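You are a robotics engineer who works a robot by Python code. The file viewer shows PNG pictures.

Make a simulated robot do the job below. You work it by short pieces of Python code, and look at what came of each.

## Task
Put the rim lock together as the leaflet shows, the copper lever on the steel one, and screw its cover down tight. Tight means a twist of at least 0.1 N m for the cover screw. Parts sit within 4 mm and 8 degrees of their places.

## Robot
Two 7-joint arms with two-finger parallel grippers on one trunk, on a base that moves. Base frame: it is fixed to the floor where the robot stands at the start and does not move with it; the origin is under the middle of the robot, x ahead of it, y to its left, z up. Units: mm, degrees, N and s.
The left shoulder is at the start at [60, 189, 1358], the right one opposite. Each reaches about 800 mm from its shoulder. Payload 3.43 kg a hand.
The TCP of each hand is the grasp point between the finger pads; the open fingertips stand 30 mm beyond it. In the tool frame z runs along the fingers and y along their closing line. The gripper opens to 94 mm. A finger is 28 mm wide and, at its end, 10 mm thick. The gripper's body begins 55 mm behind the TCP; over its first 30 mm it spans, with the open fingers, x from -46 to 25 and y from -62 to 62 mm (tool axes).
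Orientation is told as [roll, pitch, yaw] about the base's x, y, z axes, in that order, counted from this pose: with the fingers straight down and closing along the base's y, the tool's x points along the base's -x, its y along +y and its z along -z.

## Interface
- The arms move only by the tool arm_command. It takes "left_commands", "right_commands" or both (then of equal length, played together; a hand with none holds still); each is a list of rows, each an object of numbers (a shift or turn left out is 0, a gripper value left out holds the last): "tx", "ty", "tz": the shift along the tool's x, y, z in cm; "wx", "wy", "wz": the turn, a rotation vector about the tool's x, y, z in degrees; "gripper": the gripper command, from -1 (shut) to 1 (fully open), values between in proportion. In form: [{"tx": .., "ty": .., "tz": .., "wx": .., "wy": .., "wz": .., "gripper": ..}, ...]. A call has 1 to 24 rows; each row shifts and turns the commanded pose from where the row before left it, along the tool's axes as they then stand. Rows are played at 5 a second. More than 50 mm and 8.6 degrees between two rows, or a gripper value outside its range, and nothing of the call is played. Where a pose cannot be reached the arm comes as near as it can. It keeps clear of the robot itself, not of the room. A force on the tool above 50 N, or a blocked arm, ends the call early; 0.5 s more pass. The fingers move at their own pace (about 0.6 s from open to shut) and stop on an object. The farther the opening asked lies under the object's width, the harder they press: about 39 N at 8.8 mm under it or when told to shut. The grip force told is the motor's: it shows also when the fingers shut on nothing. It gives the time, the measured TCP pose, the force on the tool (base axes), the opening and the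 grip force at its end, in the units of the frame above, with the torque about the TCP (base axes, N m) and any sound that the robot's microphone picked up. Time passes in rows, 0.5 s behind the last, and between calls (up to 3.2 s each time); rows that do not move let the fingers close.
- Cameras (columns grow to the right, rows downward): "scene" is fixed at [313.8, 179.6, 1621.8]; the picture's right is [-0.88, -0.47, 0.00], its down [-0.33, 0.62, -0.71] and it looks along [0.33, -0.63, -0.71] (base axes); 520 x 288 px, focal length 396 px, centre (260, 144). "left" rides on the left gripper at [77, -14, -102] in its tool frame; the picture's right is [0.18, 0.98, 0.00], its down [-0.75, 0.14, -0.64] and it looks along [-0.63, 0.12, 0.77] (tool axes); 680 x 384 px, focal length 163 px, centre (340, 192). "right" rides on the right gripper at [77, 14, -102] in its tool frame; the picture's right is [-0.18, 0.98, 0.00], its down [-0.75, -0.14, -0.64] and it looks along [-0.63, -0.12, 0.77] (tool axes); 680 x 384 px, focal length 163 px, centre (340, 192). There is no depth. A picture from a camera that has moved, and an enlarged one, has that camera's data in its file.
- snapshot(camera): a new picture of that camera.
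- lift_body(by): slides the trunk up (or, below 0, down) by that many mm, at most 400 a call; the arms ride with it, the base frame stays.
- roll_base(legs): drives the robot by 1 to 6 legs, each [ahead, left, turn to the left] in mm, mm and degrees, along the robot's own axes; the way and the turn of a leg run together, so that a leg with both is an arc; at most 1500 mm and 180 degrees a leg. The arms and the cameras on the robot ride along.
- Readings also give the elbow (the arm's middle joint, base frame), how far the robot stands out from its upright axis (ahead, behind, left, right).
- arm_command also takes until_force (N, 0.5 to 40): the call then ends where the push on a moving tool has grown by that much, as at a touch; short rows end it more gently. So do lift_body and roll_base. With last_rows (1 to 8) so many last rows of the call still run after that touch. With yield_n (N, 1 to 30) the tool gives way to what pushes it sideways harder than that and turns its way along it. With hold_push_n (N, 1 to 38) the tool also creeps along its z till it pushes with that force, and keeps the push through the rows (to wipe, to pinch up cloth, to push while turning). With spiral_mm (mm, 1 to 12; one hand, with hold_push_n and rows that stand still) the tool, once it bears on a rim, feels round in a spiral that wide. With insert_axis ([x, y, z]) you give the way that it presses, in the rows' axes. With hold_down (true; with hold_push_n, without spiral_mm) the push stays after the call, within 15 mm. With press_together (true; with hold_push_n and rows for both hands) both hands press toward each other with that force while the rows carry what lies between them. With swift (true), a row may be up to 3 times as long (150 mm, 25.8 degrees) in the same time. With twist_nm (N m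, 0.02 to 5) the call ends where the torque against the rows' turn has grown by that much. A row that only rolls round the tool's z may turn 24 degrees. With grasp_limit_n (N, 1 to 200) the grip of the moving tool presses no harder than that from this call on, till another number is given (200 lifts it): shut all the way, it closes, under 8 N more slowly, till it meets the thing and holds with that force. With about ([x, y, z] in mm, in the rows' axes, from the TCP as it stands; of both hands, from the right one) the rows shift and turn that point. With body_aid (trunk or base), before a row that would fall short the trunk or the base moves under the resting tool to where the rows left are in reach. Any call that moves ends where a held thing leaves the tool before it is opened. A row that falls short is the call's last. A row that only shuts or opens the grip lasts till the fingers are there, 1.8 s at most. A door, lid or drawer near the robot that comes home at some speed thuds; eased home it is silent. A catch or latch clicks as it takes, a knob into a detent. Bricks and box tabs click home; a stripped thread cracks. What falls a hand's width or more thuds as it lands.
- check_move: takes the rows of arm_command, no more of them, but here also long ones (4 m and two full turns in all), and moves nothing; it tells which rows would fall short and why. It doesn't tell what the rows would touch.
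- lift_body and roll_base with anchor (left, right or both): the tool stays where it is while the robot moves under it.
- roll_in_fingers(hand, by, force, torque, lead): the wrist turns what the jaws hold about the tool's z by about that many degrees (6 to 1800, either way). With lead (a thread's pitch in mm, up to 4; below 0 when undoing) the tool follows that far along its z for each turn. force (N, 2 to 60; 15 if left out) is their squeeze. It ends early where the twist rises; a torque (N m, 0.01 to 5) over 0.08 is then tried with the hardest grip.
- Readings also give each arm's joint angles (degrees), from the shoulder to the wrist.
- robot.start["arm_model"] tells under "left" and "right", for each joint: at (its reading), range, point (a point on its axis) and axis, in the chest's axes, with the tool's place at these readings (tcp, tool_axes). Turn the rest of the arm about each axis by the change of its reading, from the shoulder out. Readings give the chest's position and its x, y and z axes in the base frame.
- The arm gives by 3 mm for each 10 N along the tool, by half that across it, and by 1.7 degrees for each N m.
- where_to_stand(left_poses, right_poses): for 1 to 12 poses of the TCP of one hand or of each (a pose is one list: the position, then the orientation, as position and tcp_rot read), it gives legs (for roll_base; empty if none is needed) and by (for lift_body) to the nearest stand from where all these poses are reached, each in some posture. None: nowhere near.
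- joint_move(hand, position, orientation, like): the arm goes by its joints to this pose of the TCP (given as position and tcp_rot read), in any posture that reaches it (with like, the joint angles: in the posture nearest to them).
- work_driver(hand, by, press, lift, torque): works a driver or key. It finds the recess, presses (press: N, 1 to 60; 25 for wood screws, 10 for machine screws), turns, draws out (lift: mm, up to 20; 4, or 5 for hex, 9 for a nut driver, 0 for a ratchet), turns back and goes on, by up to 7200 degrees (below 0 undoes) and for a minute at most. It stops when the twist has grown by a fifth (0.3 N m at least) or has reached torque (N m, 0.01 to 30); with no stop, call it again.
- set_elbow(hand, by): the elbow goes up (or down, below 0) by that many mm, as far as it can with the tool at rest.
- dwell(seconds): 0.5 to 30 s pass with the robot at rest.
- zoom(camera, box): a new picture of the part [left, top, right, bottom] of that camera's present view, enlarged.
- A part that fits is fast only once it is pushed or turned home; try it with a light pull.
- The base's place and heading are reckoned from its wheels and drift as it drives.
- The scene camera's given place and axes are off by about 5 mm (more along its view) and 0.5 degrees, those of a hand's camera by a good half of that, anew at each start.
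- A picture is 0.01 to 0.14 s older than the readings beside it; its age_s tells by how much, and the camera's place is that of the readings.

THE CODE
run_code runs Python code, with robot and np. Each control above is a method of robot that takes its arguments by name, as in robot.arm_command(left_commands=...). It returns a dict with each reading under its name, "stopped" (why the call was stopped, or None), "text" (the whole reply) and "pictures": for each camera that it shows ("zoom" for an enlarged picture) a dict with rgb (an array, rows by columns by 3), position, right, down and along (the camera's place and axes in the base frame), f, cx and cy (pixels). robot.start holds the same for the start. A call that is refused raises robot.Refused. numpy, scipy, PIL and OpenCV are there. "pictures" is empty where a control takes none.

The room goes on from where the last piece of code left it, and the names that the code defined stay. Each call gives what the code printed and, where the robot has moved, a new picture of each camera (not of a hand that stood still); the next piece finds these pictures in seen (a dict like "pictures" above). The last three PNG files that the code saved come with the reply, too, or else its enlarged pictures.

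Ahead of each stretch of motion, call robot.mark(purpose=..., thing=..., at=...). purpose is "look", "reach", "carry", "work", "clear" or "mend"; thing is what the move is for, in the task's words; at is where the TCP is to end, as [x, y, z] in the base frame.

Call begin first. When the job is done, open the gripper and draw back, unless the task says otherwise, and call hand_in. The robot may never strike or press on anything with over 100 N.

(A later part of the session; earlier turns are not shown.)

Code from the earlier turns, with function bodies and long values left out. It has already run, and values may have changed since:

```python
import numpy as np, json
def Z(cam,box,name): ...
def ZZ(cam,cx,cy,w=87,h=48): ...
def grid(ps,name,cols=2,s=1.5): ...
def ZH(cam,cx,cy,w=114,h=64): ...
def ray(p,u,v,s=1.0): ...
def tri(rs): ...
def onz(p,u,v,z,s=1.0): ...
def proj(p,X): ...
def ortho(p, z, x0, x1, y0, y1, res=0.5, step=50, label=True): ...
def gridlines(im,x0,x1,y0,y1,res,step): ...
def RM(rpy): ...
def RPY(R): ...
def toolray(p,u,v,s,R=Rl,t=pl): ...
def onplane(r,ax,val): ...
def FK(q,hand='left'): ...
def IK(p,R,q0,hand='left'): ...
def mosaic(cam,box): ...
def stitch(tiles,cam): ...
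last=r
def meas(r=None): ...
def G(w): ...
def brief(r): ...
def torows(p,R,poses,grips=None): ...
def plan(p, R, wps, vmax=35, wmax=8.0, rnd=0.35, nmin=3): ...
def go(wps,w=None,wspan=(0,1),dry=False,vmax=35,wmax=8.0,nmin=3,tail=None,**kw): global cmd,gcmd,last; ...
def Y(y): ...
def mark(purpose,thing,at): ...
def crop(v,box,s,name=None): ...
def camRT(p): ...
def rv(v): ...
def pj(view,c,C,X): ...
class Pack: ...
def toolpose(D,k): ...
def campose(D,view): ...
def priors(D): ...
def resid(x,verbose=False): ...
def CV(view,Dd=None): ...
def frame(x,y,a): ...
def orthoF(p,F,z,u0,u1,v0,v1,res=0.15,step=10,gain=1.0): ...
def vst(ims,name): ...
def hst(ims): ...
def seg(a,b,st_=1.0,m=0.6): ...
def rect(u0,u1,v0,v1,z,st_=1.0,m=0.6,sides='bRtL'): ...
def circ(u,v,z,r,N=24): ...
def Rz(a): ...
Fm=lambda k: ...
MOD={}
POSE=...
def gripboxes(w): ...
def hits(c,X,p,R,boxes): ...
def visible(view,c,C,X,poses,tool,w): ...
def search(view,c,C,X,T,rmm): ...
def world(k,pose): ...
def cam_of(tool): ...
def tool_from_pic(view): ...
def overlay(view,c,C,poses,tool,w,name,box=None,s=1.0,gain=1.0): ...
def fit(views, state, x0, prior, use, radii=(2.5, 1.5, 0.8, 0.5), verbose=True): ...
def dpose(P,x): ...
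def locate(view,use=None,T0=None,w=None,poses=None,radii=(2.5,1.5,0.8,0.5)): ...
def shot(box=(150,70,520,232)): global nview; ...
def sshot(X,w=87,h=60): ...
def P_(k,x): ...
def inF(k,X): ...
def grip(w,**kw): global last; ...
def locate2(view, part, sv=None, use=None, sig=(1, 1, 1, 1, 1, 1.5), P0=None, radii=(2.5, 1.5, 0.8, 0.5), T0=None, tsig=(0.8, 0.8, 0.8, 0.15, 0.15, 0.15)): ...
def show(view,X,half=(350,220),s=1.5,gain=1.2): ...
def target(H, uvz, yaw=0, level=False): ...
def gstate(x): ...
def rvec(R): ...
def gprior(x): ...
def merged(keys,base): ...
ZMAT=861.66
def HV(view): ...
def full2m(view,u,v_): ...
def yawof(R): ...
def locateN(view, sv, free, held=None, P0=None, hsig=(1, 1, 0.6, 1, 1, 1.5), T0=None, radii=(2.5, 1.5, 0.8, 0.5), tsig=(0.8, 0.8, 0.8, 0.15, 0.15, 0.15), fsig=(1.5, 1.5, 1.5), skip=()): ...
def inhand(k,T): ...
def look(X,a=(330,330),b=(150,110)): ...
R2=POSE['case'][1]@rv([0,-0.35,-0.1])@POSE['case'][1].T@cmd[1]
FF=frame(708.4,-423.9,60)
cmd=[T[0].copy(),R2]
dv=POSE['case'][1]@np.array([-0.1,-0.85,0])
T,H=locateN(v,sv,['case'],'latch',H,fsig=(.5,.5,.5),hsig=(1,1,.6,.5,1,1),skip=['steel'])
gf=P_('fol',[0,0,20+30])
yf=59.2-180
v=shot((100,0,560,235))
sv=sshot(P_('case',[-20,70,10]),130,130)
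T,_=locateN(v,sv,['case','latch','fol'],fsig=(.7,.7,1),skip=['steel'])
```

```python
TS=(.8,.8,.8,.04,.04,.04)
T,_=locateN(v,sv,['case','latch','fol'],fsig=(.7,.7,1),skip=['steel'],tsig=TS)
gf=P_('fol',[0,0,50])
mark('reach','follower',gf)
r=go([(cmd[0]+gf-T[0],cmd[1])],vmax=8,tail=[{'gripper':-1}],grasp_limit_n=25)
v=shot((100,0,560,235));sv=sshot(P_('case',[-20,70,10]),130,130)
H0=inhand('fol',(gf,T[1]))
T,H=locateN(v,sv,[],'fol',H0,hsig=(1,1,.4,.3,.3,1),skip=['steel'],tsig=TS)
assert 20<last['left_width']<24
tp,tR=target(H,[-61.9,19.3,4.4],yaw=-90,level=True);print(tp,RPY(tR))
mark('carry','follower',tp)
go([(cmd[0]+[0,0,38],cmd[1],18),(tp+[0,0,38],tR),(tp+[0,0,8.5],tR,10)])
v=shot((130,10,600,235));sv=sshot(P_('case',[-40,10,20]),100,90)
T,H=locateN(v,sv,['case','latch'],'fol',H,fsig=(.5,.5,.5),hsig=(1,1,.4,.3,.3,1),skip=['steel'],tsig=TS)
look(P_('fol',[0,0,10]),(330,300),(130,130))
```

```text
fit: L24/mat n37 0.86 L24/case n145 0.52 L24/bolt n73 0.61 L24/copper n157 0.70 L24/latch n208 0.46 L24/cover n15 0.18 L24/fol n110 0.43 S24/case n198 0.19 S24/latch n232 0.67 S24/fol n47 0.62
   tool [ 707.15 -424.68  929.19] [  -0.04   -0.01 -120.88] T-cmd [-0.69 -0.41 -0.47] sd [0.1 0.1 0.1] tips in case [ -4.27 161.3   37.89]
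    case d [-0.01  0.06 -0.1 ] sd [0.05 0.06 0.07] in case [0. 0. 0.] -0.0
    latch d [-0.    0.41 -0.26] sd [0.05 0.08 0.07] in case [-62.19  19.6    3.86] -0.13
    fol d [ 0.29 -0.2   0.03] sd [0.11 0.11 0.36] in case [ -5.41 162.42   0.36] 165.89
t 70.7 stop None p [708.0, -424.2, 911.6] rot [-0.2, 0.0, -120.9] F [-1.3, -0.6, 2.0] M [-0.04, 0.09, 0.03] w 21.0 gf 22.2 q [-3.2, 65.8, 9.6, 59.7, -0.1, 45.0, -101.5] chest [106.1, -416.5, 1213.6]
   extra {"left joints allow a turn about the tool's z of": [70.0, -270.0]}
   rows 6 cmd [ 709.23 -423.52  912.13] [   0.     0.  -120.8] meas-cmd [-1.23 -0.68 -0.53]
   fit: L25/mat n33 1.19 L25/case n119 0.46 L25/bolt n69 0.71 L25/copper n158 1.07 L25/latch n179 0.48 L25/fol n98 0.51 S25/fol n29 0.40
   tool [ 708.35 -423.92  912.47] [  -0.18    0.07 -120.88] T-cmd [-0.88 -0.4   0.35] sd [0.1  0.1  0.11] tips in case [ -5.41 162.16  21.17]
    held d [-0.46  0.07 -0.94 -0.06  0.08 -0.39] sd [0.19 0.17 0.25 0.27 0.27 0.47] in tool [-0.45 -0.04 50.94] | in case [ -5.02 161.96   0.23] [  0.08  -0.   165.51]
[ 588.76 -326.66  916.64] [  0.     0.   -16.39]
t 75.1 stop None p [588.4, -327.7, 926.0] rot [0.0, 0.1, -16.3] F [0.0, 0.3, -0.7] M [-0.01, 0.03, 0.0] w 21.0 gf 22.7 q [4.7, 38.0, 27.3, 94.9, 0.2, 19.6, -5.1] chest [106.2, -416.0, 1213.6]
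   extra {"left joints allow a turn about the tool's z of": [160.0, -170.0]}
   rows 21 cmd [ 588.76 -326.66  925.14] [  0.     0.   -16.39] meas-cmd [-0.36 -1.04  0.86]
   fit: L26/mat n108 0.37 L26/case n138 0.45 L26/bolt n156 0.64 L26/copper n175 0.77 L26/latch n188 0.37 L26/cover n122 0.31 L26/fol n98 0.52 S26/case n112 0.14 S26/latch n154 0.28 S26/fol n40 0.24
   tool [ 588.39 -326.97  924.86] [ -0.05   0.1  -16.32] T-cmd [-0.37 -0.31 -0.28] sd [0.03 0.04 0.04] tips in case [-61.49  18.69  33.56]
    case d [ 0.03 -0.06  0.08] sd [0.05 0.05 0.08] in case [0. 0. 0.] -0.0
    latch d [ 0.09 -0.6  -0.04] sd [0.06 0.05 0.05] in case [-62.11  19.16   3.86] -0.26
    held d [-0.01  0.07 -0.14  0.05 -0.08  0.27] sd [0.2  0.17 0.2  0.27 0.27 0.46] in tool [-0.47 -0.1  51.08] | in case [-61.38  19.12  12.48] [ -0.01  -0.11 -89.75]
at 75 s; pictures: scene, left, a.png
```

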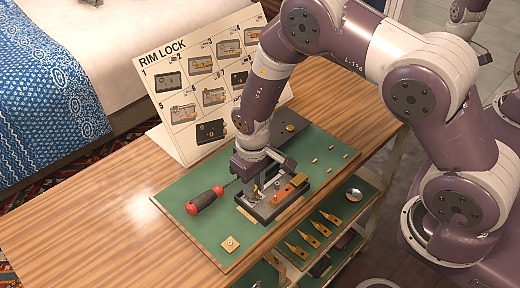

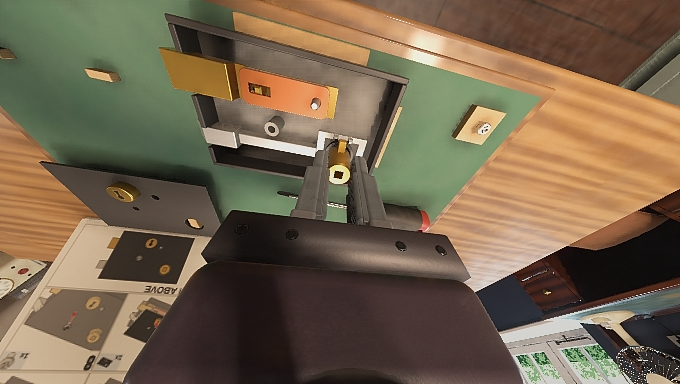

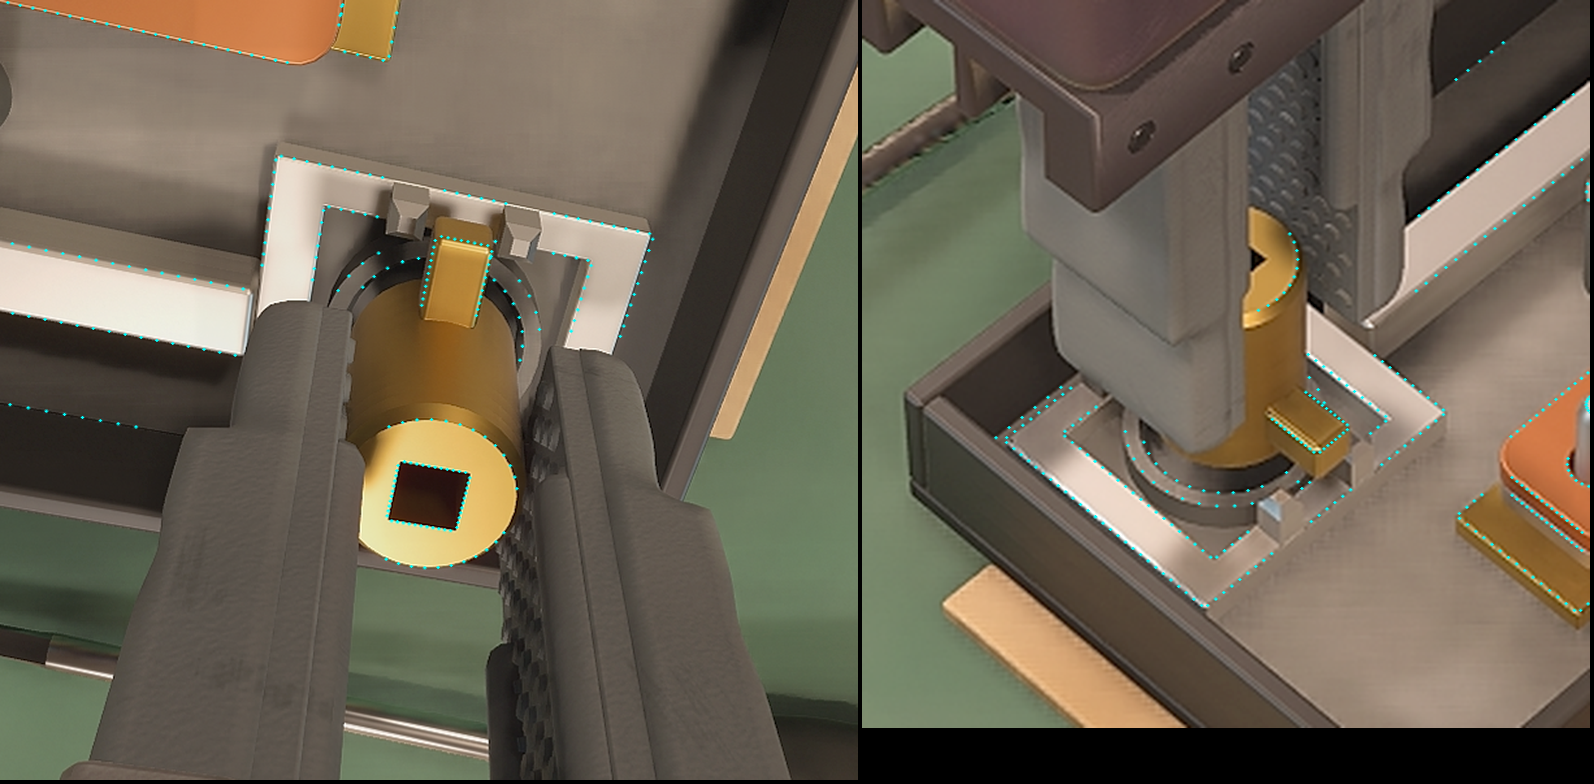

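```python
e=MOD['case']['e'];rg=e[(np.abs(e[:,2]-9.39)<0.1)];RING=rg[:,:3].mean(0);print('ring',RING)
dv=POSE['case'][1]@np.array([-0.3,0.1,0])
r=go([(cmd[0]+dv+[0,0,-1.5],cmd[1],1.5),(cmd[0]+dv+[0,0,-8.3],cmd[1],2.5)],until_force=5)
v=shot((20,10,600,260));sv=sshot(P_('case',[-40,10,20]),100,90)
T,H=locateN(v,sv,['case','latch'],'fol',H,fsig=(.5,.5,.5),hsig=(1,1,.4,.3,.3,1),skip=['steel'],tsig=TS)
look(P_('fol',[0,0,10]),(330,300),(130,130))
CF=POSE['cover']
vst([hst([orthoF(HV(k),CF,z,-42,12,-52,10,0.12,5) for k in('S0','L14','L1')]) for z in(3.4,15.4)],'b.png')
```

```text
ring [-61.78  19.29   9.39]
t 76.5 stop None p [588.6, -326.2, 917.0] rot [-0.1, 0.1, -16.3] F [1.0, 0.4, -1.5] M [0.0, -0.02, 0.05] w 21.0 gf 22.3 q [4.8, 39.3, 27.6, 94.1, 0.3, 18.9, -5.3] chest [106.0, -416.0, 1213.6]
   extra {"left joints allow a turn about the tool's z of": [160.0, -170.0]}
   rows 6 cmd [ 588.95 -326.4   916.84] [  0.     0.   -16.39] meas-cmd [-0.35  0.2   0.16]
   fit: L27/mat n112 0.32 L27/case n133 0.39 L27/bolt n153 0.71 L27/copper n175 0.67 L27/latch n181 0.45 L27/cover n193 0.31 L27/fol n98 0.48 S27/case n77 0.13 S27/latch n135 0.28 S27/fol n40 0.20
   tool [ 588.8  -326.48  916.52] [ -0.08   0.12 -16.34] T-cmd [-0.15 -0.07 -0.32] sd [0.03 0.04 0.04] tips in case [-62.12  18.84  25.22]
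    case d [ 0.02  0.02 -0.05] sd [0.06 0.05 0.08] in case [0. 0. 0.] -0.0
    latch d [-0.04 -0.01 -0.  ] sd [0.06 0.06 0.05] in case [-62.19  19.07   3.86] -0.21
    held d [-0.19 -0.06 -0.3   0.    0.    0.03] sd [0.19 0.16 0.19 0.27 0.27 0.46] in tool [-0.66 -0.05 51.38] | in case [-62.05  19.46   3.83] [  0.02  -0.14 -89.69]
at 77 s; pictures: scene, left, a.png, b.png
```

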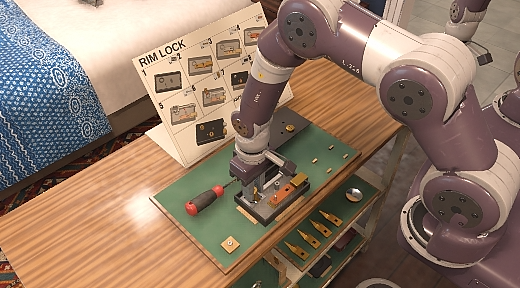

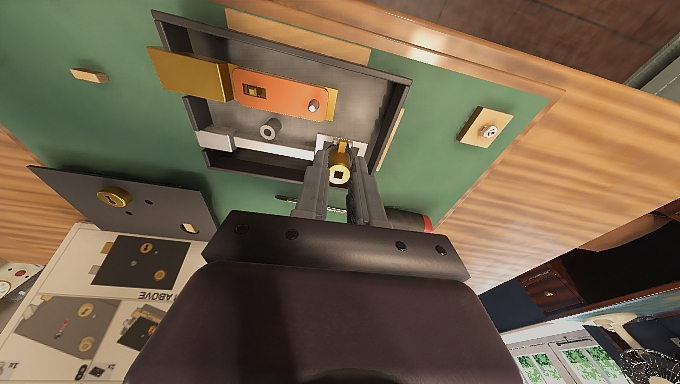

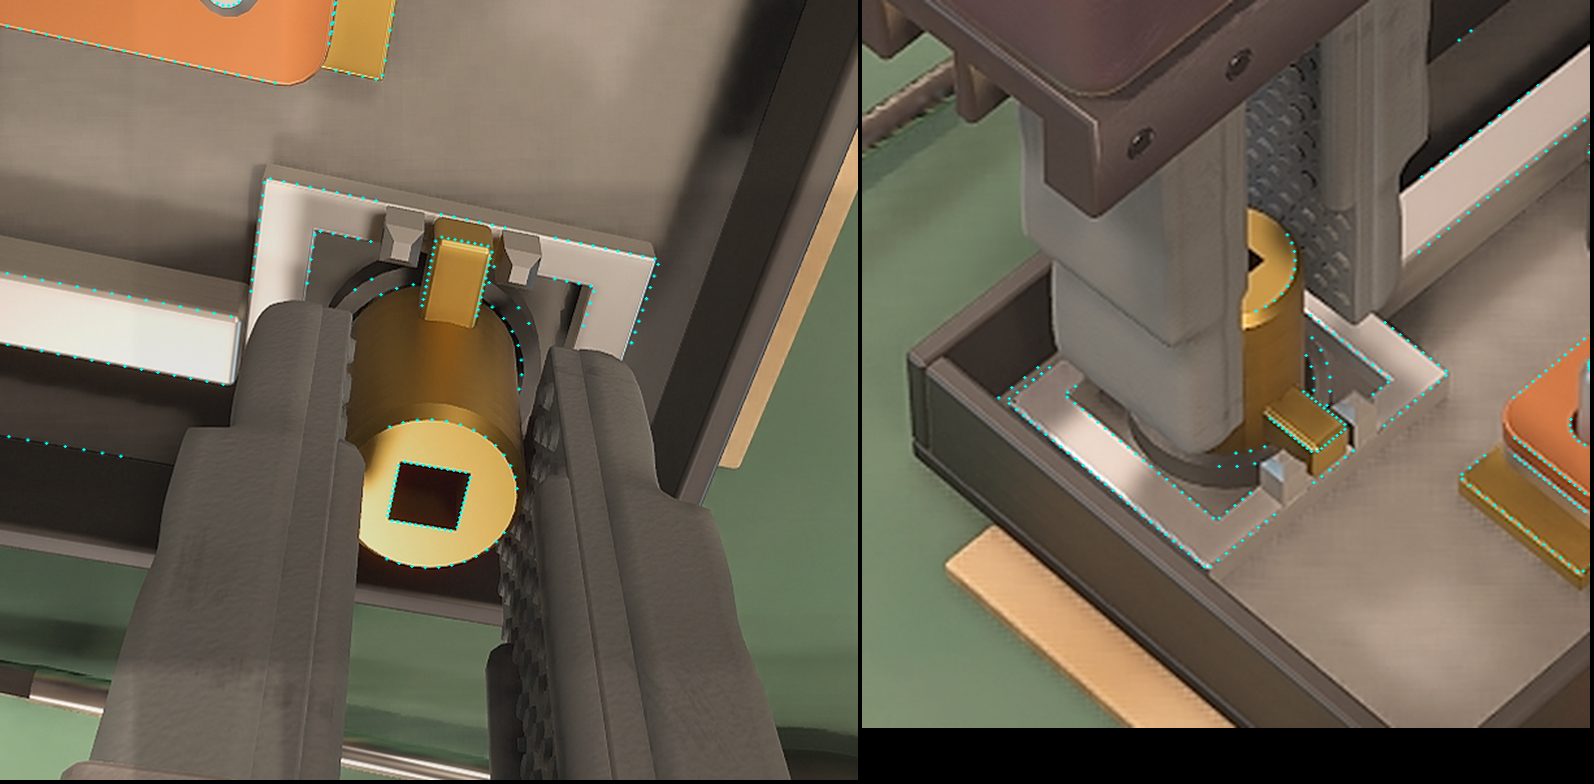

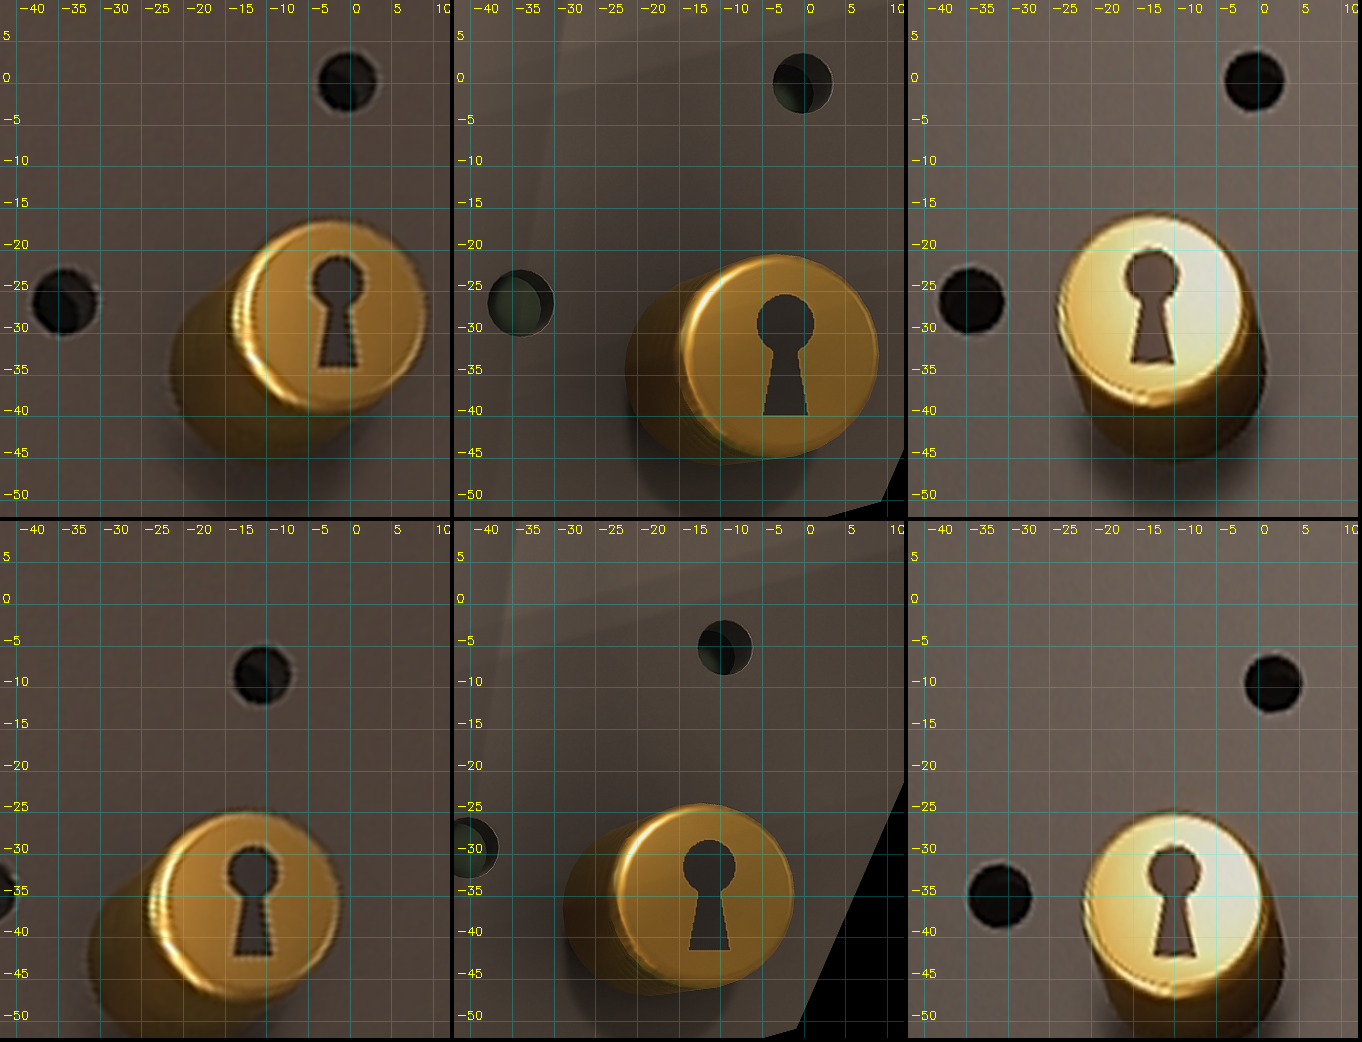

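```python
mark('carry','follower',cmd[0]+[0,0,-0.3])
r=go([(cmd[0]+[0,0,-0.3],cmd[1])],nmin=1,tail=[{'gripper':G(27)}])
MOD['cover']=dict(e=np.vstack([rect(-98,57.3,-56.2,47.1,3.4,3),circ(-0.3,0,3.4,3.6),circ(-34.1,-26.4,3.4,3.95),circ(-62,19.3,3.4,12,36)]),
  b=[(-98,-74,-56.2,47.1,0,3.3),(-50,57.3,-56.2,47.1,0,3.3),(-74,-50,-56.2,7.3,0,3.3),(-74,-50,31.3,47.1,0,3.3),(-21.5,1,-45.7,-23.3,0,13.7)])
gv=P_('cover',[-10.3,-34.5,3.4+1.2+30]);yv=yawof(POSE['cover'][1])+18.5
mark('reach','cover',gv)
go([(cmd[0]+[0,0,26],cmd[1],11),(gv+[0,0,32],Y(yv)),(gv+[0,0,13],Y(yv),10)],w=36,wspan=(0.3,1))
POSE['fol']=(P_('case',[-62,19.3,4.4]),POSE['case'][1]@Rz(-89.7))
v=shot((100,0,560,235));sv=sshot(P_('case',[40,50,10]),130,150)
T,_=locateN(v,sv,['case','fol','cover','latch'],fsig=(.7,.7,1),skip=['steel'],tsig=TS)
print(inF('cover',T[0]))
vst([show(v,gv+[0,20,-30],(800,450),0.75),show(sv,P_('case',[-15,0,10]),(240,190),2.4)],'a.png')
```

```text
t 77.6 stop None p [588.4, -326.0, 915.3] rot [0.0, 0.2, -16.3] F [-0.3, -0.7, -0.3] M [-0.01, 0.01, -0.01] w 26.9 gf 0.1 q [4.7, 39.4, 27.7, 94.1, 0.2, 18.8, -5.1] chest [106.1, -416.0, 1213.6]
   extra {'left_mean force': [0.08, 0.14, -0.25], 'right_mean force': [-0.2, 0.03, -0.25], "left joints allow a turn about the tool's z of": [160.0, -170.0]}
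   rows 4 cmd [ 588.95 -326.4   916.54] [  0.     0.   -16.39] meas-cmd [-0.55  0.4  -1.24]
t 81.1 stop None p [601.5, -573.9, 921.9] rot [0.1, 0.2, -89.1] F [0.8, -0.2, -1.3] M [-0.04, 0.03, -0.01] w 36.4 gf 0.1 q [-23.6, 59.0, 14.2, 65.4, -0.2, 41.1, -49.2] chest [105.8, -417.3, 1213.4]
   extra {"left joints allow a turn about the tool's z of": [120.0, -220.0]}
   rows 16 cmd [ 603.52 -572.04  922.57] [  0.     0.   -89.04] meas-cmd [-2.02 -1.86 -0.67]
   fit: L28/mat n76 0.18 L28/cover n163 0.76 S28/case n163 0.12 S28/fol n131 0.20 S28/cover n179 0.18 S28/latch n236 0.30
   tool [ 602.9  -572.81  921.44] [  0.08   0.21 -89.1 ] T-cmd [-0.62 -0.77 -1.12] sd [0.1  0.09 0.07] tips in case [168.48 106.58  30.14]
    case d [-0.08 -0.03  0.04] sd [0.08 0.07 0.1 ] in case [0. 0. 0.] -0.0
    fol d [ 0.17 -0.52  0.26] sd [0.08 0.08 0.36] in case [-62.42  19.2    4.4 ] -89.48
    cover d [ 0.03  0.03 -0.17] sd [0.08 0.08 0.07] in case [178.01 141.46  13.67] -0.19
    latch d [-0.06 -0.02  0.05] sd [0.07 0.09 0.08] in case [-62.16  19.12   3.86] -0.2
[ -9.3  -34.91  46.48]
at 81 s; pictures: scene, left, a.png
```

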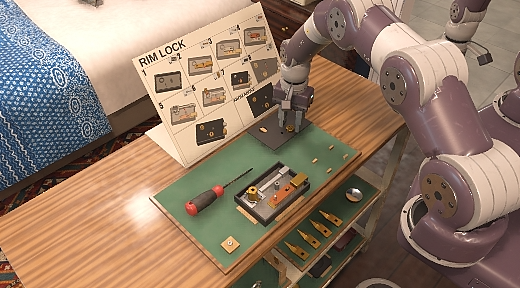

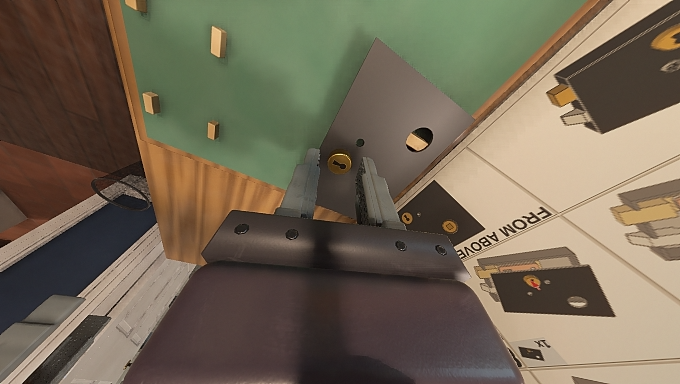

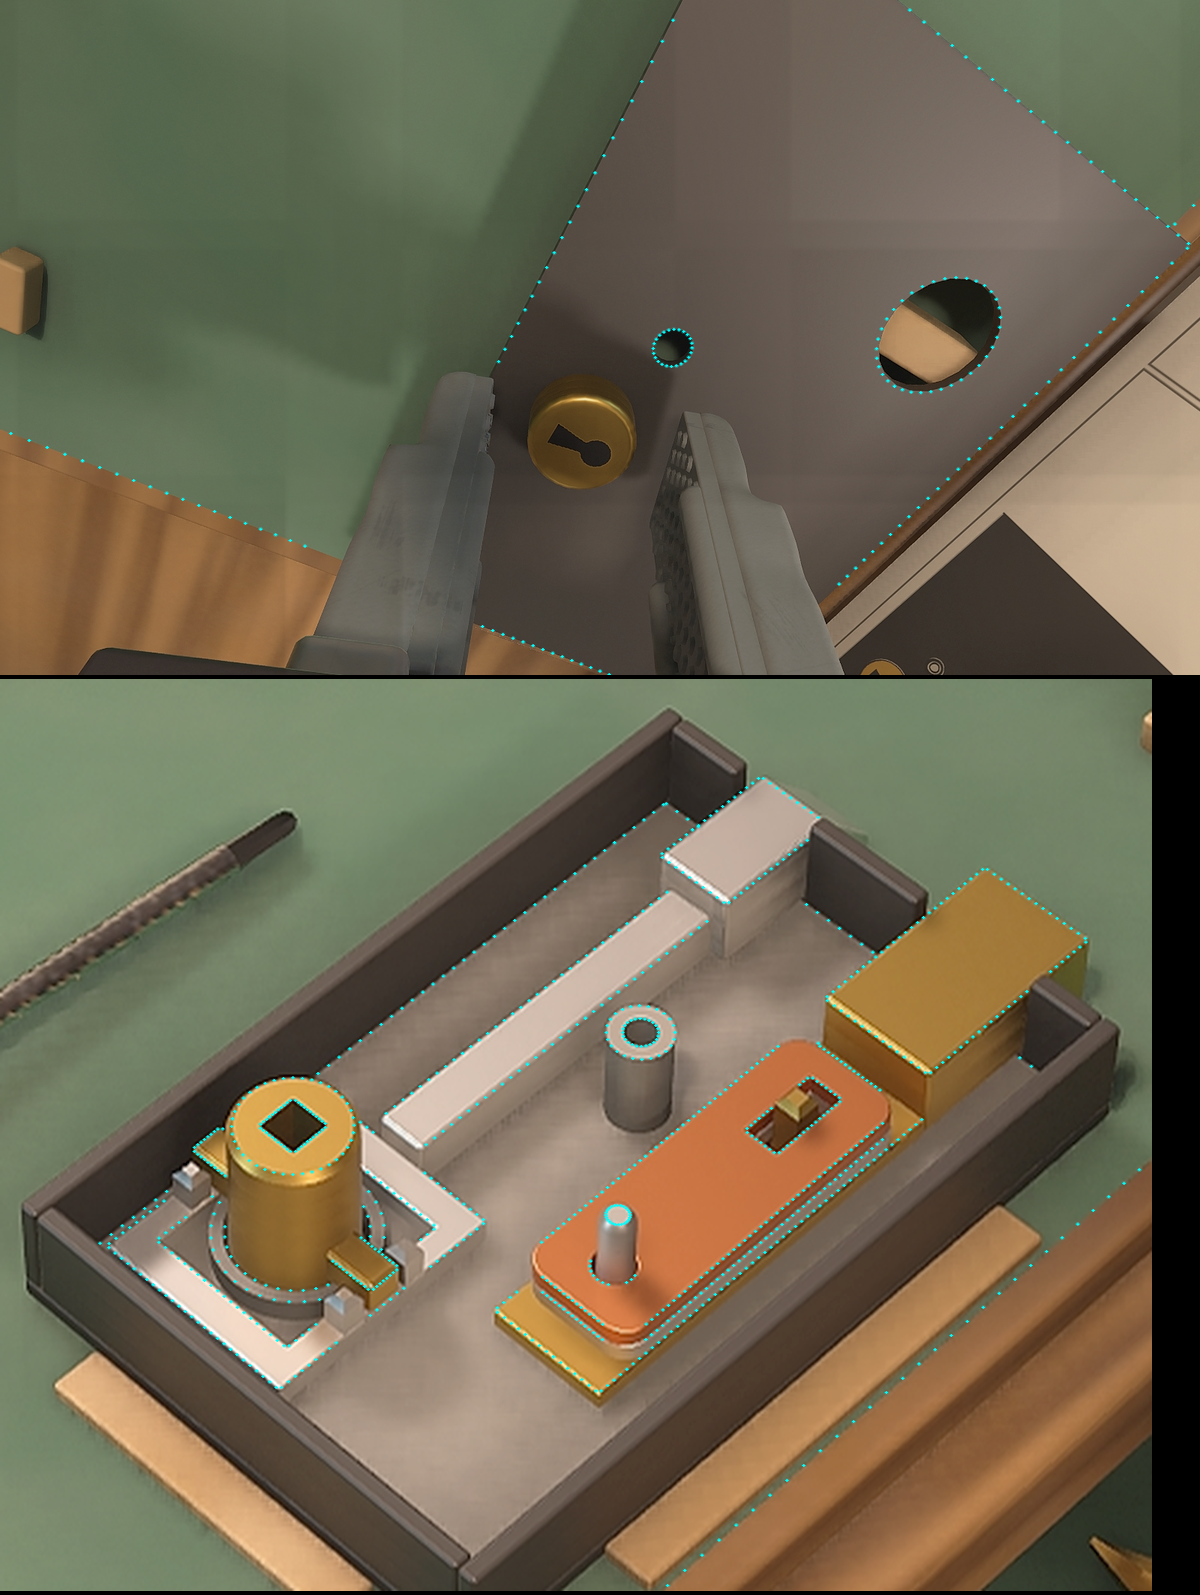

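```python
gv=P_('cover',[-10.3,-34.5,3.4+1.1+30])
r=go([(cmd[0]+gv-T[0],cmd[1])],vmax=5,tail=[{'gripper':-1}],grasp_limit_n=200)
v=shot((100,0,560,235));sv=sshot(P_('cover',[-20,0,0]),100,80)
T,H=locateN(v,sv,[],'cover',inhand('cover',(gv,T[1])),hsig=(1,1,.6,.5,.5,1),skip=['steel'],tsig=TS)
assert 19<last['left_width']<24
tp,tR=target(H,[0.1,0,24.2],level=True);print(tp,RPY(tR))
mark('carry','cover',tp)
go([(cmd[0]+[0,0,12],cmd[1],8),(cmd[0]+[-8,6,38],cmd[1],14)])
v=shot((100,0,560,235));sv=sshot(P_('cover',[-20,0,35]),100,80)
T,H=locateN(v,sv,[],'cover',H,hsig=(1,1,1.5,2,2,1),skip=['steel'],tsig=TS,radii=(4,2.5,1.5,.8,.5))
vst([show(v,P_('cover',[-40,-20,3]),(700,520),0.7),show(sv,P_('cover',[-20,0,0]),(240,160),2)],'a.png')
```

```text
t 82.7 stop None p [603.3, -570.8, 910.3] rot [0.1, 0.2, -89.0] F [0.4, 0.6, 1.1] M [0.03, 0.11, 0.02] w 21.8 gf 38.5 q [-23.4, 60.5, 14.4, 64.6, -0.2, 40.3, -49.3] chest [105.8, -417.1, 1213.4]
   extra {"left joints allow a turn about the tool's z of": [120.0, -220.0]}
   rows 6 cmd [ 604.22 -571.21  910.59] [  0.     0.   -89.04] meas-cmd [-0.92  0.41 -0.29]
   fit: L29/mat n78 0.14 L29/cover n151 0.38 S29/cover n181 0.13
   tool [ 603.55 -570.63  910.35] [  0.1    0.21 -89.01] T-cmd [-0.67  0.58 -0.24] sd [0.09 0.12 0.09] tips in case [166.2  106.55  19.05]
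    held d [ 1.35  0.27 -0.57  0.2  -0.12 -0.05] sd [0.06 0.11 0.15 0.09 0.11 0.08] in tool [-22.26  29.19  35.03] | in case [178.02 141.29  13.99] [ 0.21 -0.11 -0.14]
[ 522.37 -358.37  920.53] [  0.     0.   -88.87]
t 84.2 stop None p [596.4, -565.4, 948.2] rot [0.0, 0.2, -89.0] F [-0.9, -0.3, -3.3] M [0.04, 0.12, 0.02] w 21.8 gf 39.1 q [-23.4, 53.3, 15.2, 70.1, -0.1, 41.4, -49.4] chest [106.1, -417.3, 1213.4]
   extra {"left joints allow a turn about the tool's z of": [120.0, -220.0]}
   rows 6 cmd [ 596.22 -565.21  948.59] [  0.     0.   -89.04] meas-cmd [ 0.18 -0.19 -0.39]
   fit: L30/mat n94 0.18 L30/cover n146 0.40 S30/cover n175 0.12
   tool [ 595.7  -564.89  948.36] [  0.01   0.2  -89.01] T-cmd [-0.52  0.32 -0.23] sd [0.1  0.13 0.09] tips in case [163.11  97.29  57.06]
    held d [ 0.02 -0.03  0.05  0.09  0.   -0.01] sd [0.05 0.12 0.15 0.09 0.11 0.08] in tool [-22.27  29.15  34.99] | in case [174.96 132.    51.99] [ 0.21 -0.14 -0.15]
at 84 s; pictures: scene, left, a.png
```

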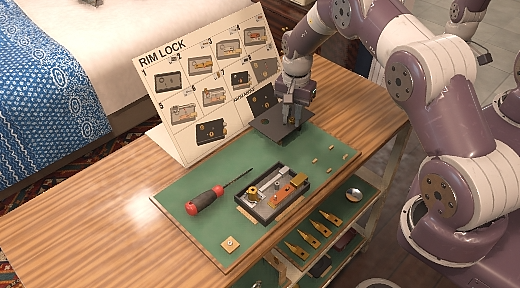

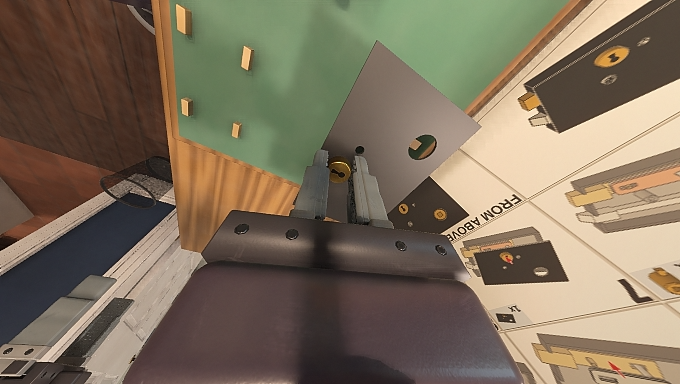

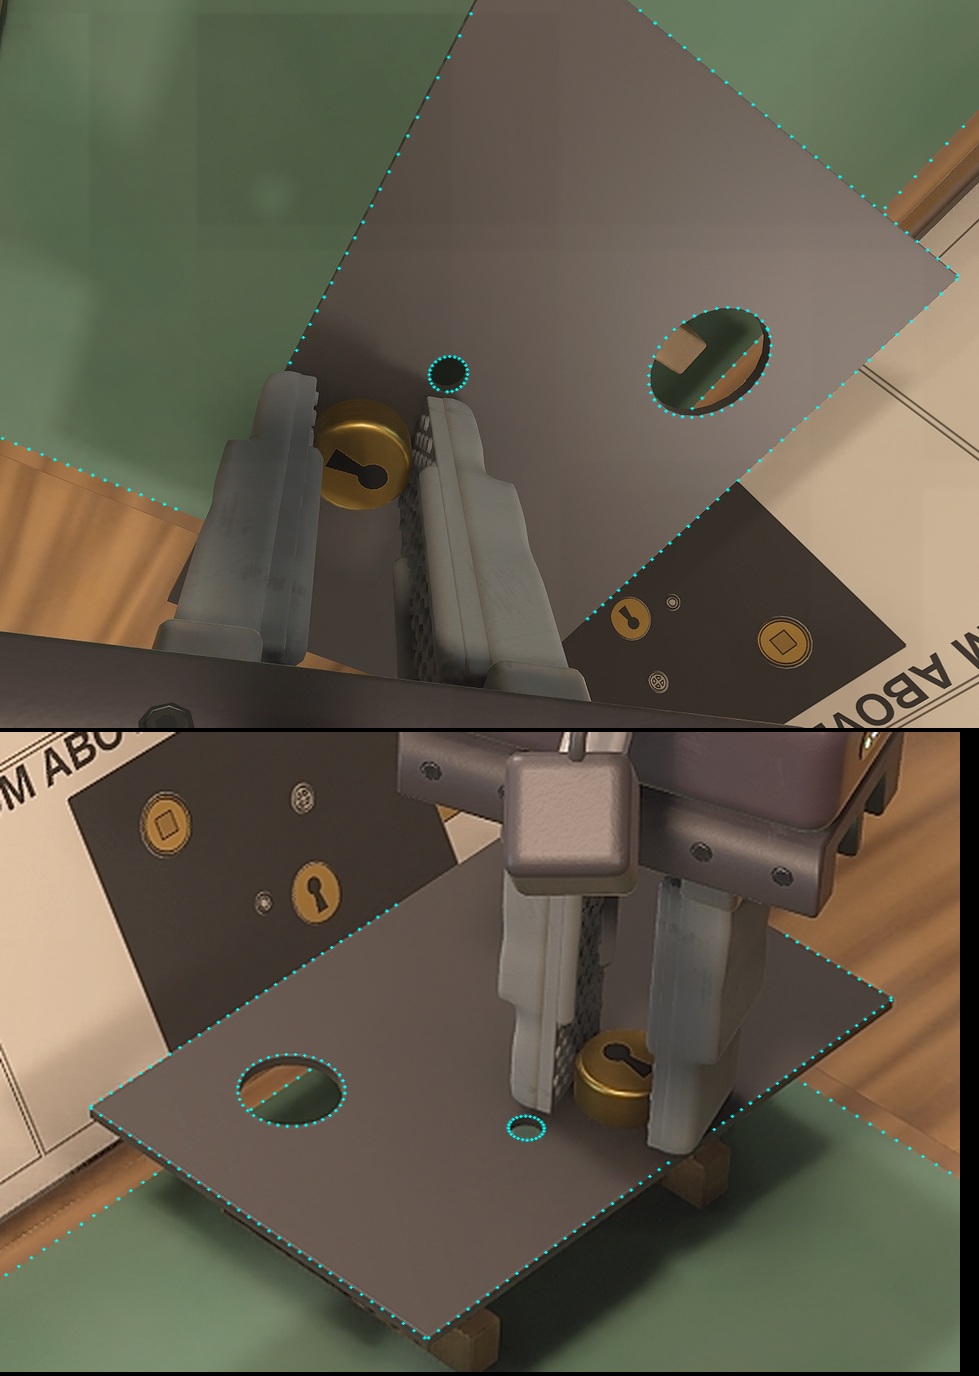

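```python
tp,tR=target(H,[0.1,0,24.2],level=True)
mark('carry','cover',tp)
go([(tp+[0,0,29],tR),(tp+[0,0,16.6],tR,7)],vmax=30)
v=shot((130,0,620,235));sv=sshot(P_('case',[-20,0,25]),110,100)
T,H=locateN(v,sv,[],'cover',H,hsig=(1,1,1,1,1,1),skip=['steel'],tsig=TS)
print('fol in cover',inF('cover',POSE['fol'][0]),'pin in cover',inF('cover',P_('case',[-34,-26.4,30])))
vst([show(v,P_('cover',[-40,-20,3]),(800,520),0.7),show(sv,P_('cover',[-20,0,-10]),(260,210),2)],'a.png')
```

```text
t 87.1 stop None p [522.3, -358.3, 936.0] rot [-0.1, 0.0, -89.0] F [-0.4, -0.4, -2.6] M [0.04, 0.11, -0.02] w 21.8 gf 39.2 q [-3.2, 30.2, 31.0, 107.1, -0.2, 11.7, -69.4] chest [104.0, -415.6, 1216.0]
   extra {"left joints allow a turn about the tool's z of": [100.0, -240.0]}
   rows 12 cmd [ 522.39 -358.36  937.09] [  0.     0.   -88.86] meas-cmd [-0.09  0.06 -1.09]
   fit: L31/mat n110 0.20 L31/latch n4 0.19 L31/cover n152 0.63 L31/fol n77 0.72 S31/cover n151 0.18
   tool [ 521.85 -358.24  936.27] [ -0.12   0.04 -89.01] T-cmd [-0.54  0.12 -0.82] sd [0.05 0.08 0.12] tips in case [-11.62 -35.36  44.97]
    held d [-0.01  0.19 -0.13 -0.18  0.16  0.11] sd [0.05 0.12 0.2  0.12 0.13 0.08] in tool [-22.32  29.33  35.11] | in case [ 0.24 -0.47 39.78] [-0.04 -0.19 -0.05]
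fol in cover [-62.79  19.64 -35.16] pin in cover [-34.24 -25.95  -9.68]
at 87 s; pictures: scene, left, a.png
```

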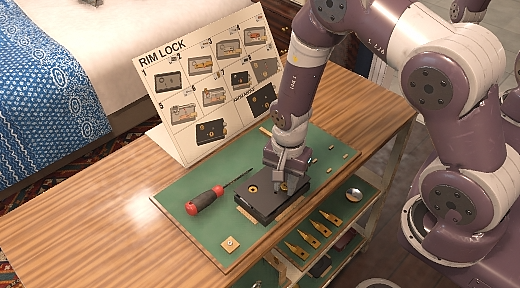

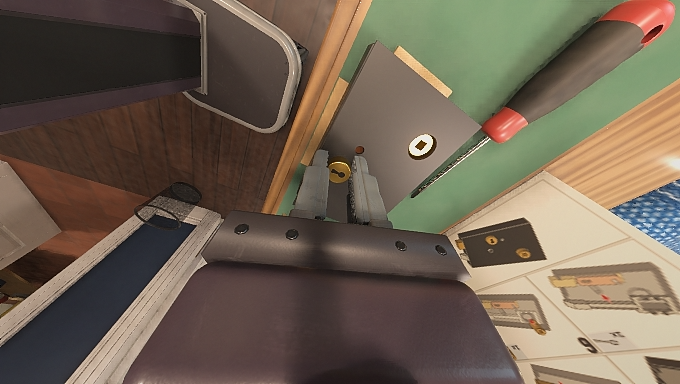

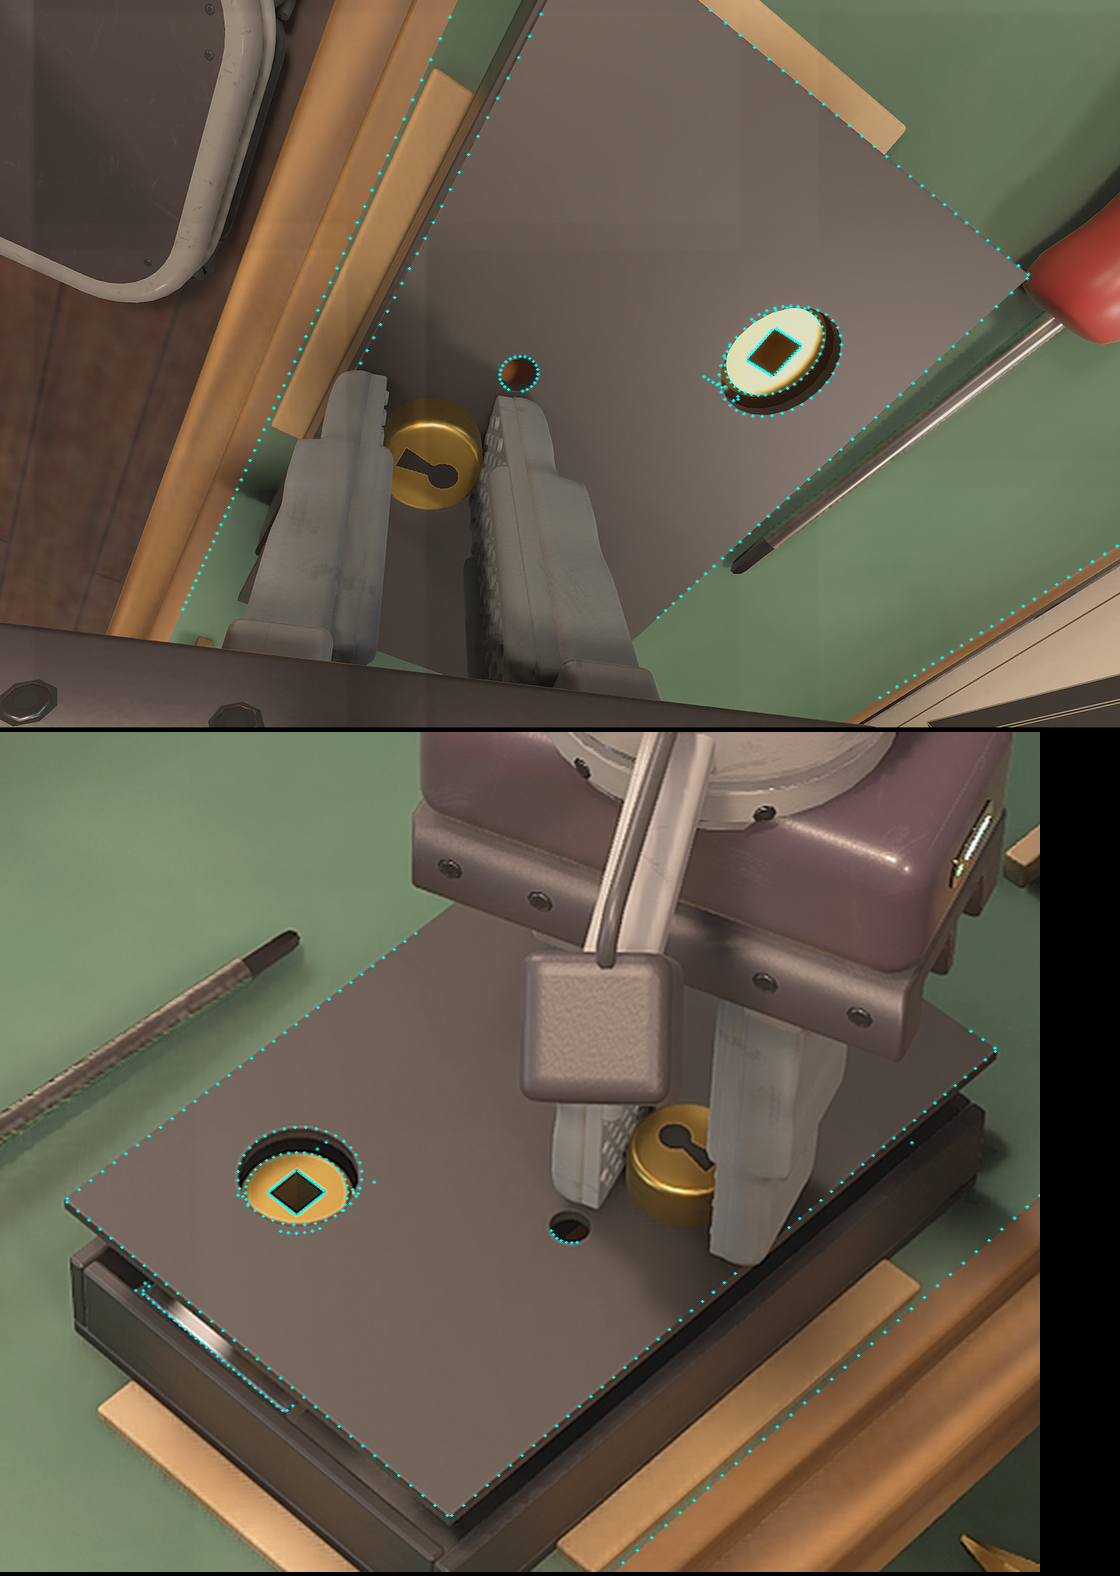

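```python
dv=POSE['case'][1]@np.array([-0.2,0.35,0])
r=go([(cmd[0]+dv+[0,0,-1.5],cmd[1],1.5),(cmd[0]+dv+[0,0,-15.3],cmd[1],3)],until_force=5)
v=shot((130,0,620,235));sv=sshot(P_('case',[-20,0,25]),110,100)
T,H=locateN(v,sv,['fol'],'cover',H,hsig=(1,1,1,1,1,1),skip=['steel','latch','copper'],tsig=TS)
print('fol in cover',inF('cover',POSE['fol'][0]),'pin in cover',inF('cover',P_('case',[-34,-26.4,30])))
vst([show(v,P_('cover',[-40,-20,3]),(800,520),0.7),show(sv,P_('cover',[-20,0,-10]),(260,210),2)],'a.png')
```

```text
t 88.8 stop None p [521.5, -359.2, 921.6] rot [-0.1, 0.0, -89.0] F [1.0, -0.1, -3.3] M [-0.01, 0.12, 0.0] w 21.8 gf 39.1 q [-3.1, 32.6, 31.9, 105.6, -0.2, 10.0, -69.5] chest [104.0, -415.6, 1216.0]
   extra {"left joints allow a turn about the tool's z of": [100.0, -240.0]}
   rows 8 cmd [ 522.79 -358.28  921.79] [  0.     0.   -88.86] meas-cmd [-1.29 -0.92 -0.19]
   fit: L32/mat n98 0.20 L32/case n26 0.43 L32/cover n129 0.44 L32/fol n84 0.68 S32/fol n84 0.23 S32/cover n132 0.15
   tool [ 521.58 -358.18  921.16] [ -0.12   0.03 -89.02] T-cmd [-1.2   0.1  -0.63] sd [0.05 0.09 0.13] tips in case [-11.6  -35.64  29.86]
    fol d [-0.    0.1  -0.05] sd [0.08 0.08 1.07] in case [-62.32  19.2    4.4 ] -89.53
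    held d [ 0.04 -0.09 -0.01  0.04  0.17  0.02] sd [0.05 0.12 0.23 0.12 0.16 0.08] in tool [-22.34  29.24  35.12] | in case [ 0.3  -0.83 24.67] [ 0.01 -0.02 -0.04]
fol in cover [-62.65  19.99 -20.24] pin in cover [-34.28 -25.59   5.35]
at 89 s; pictures: scene, left, a.png
```

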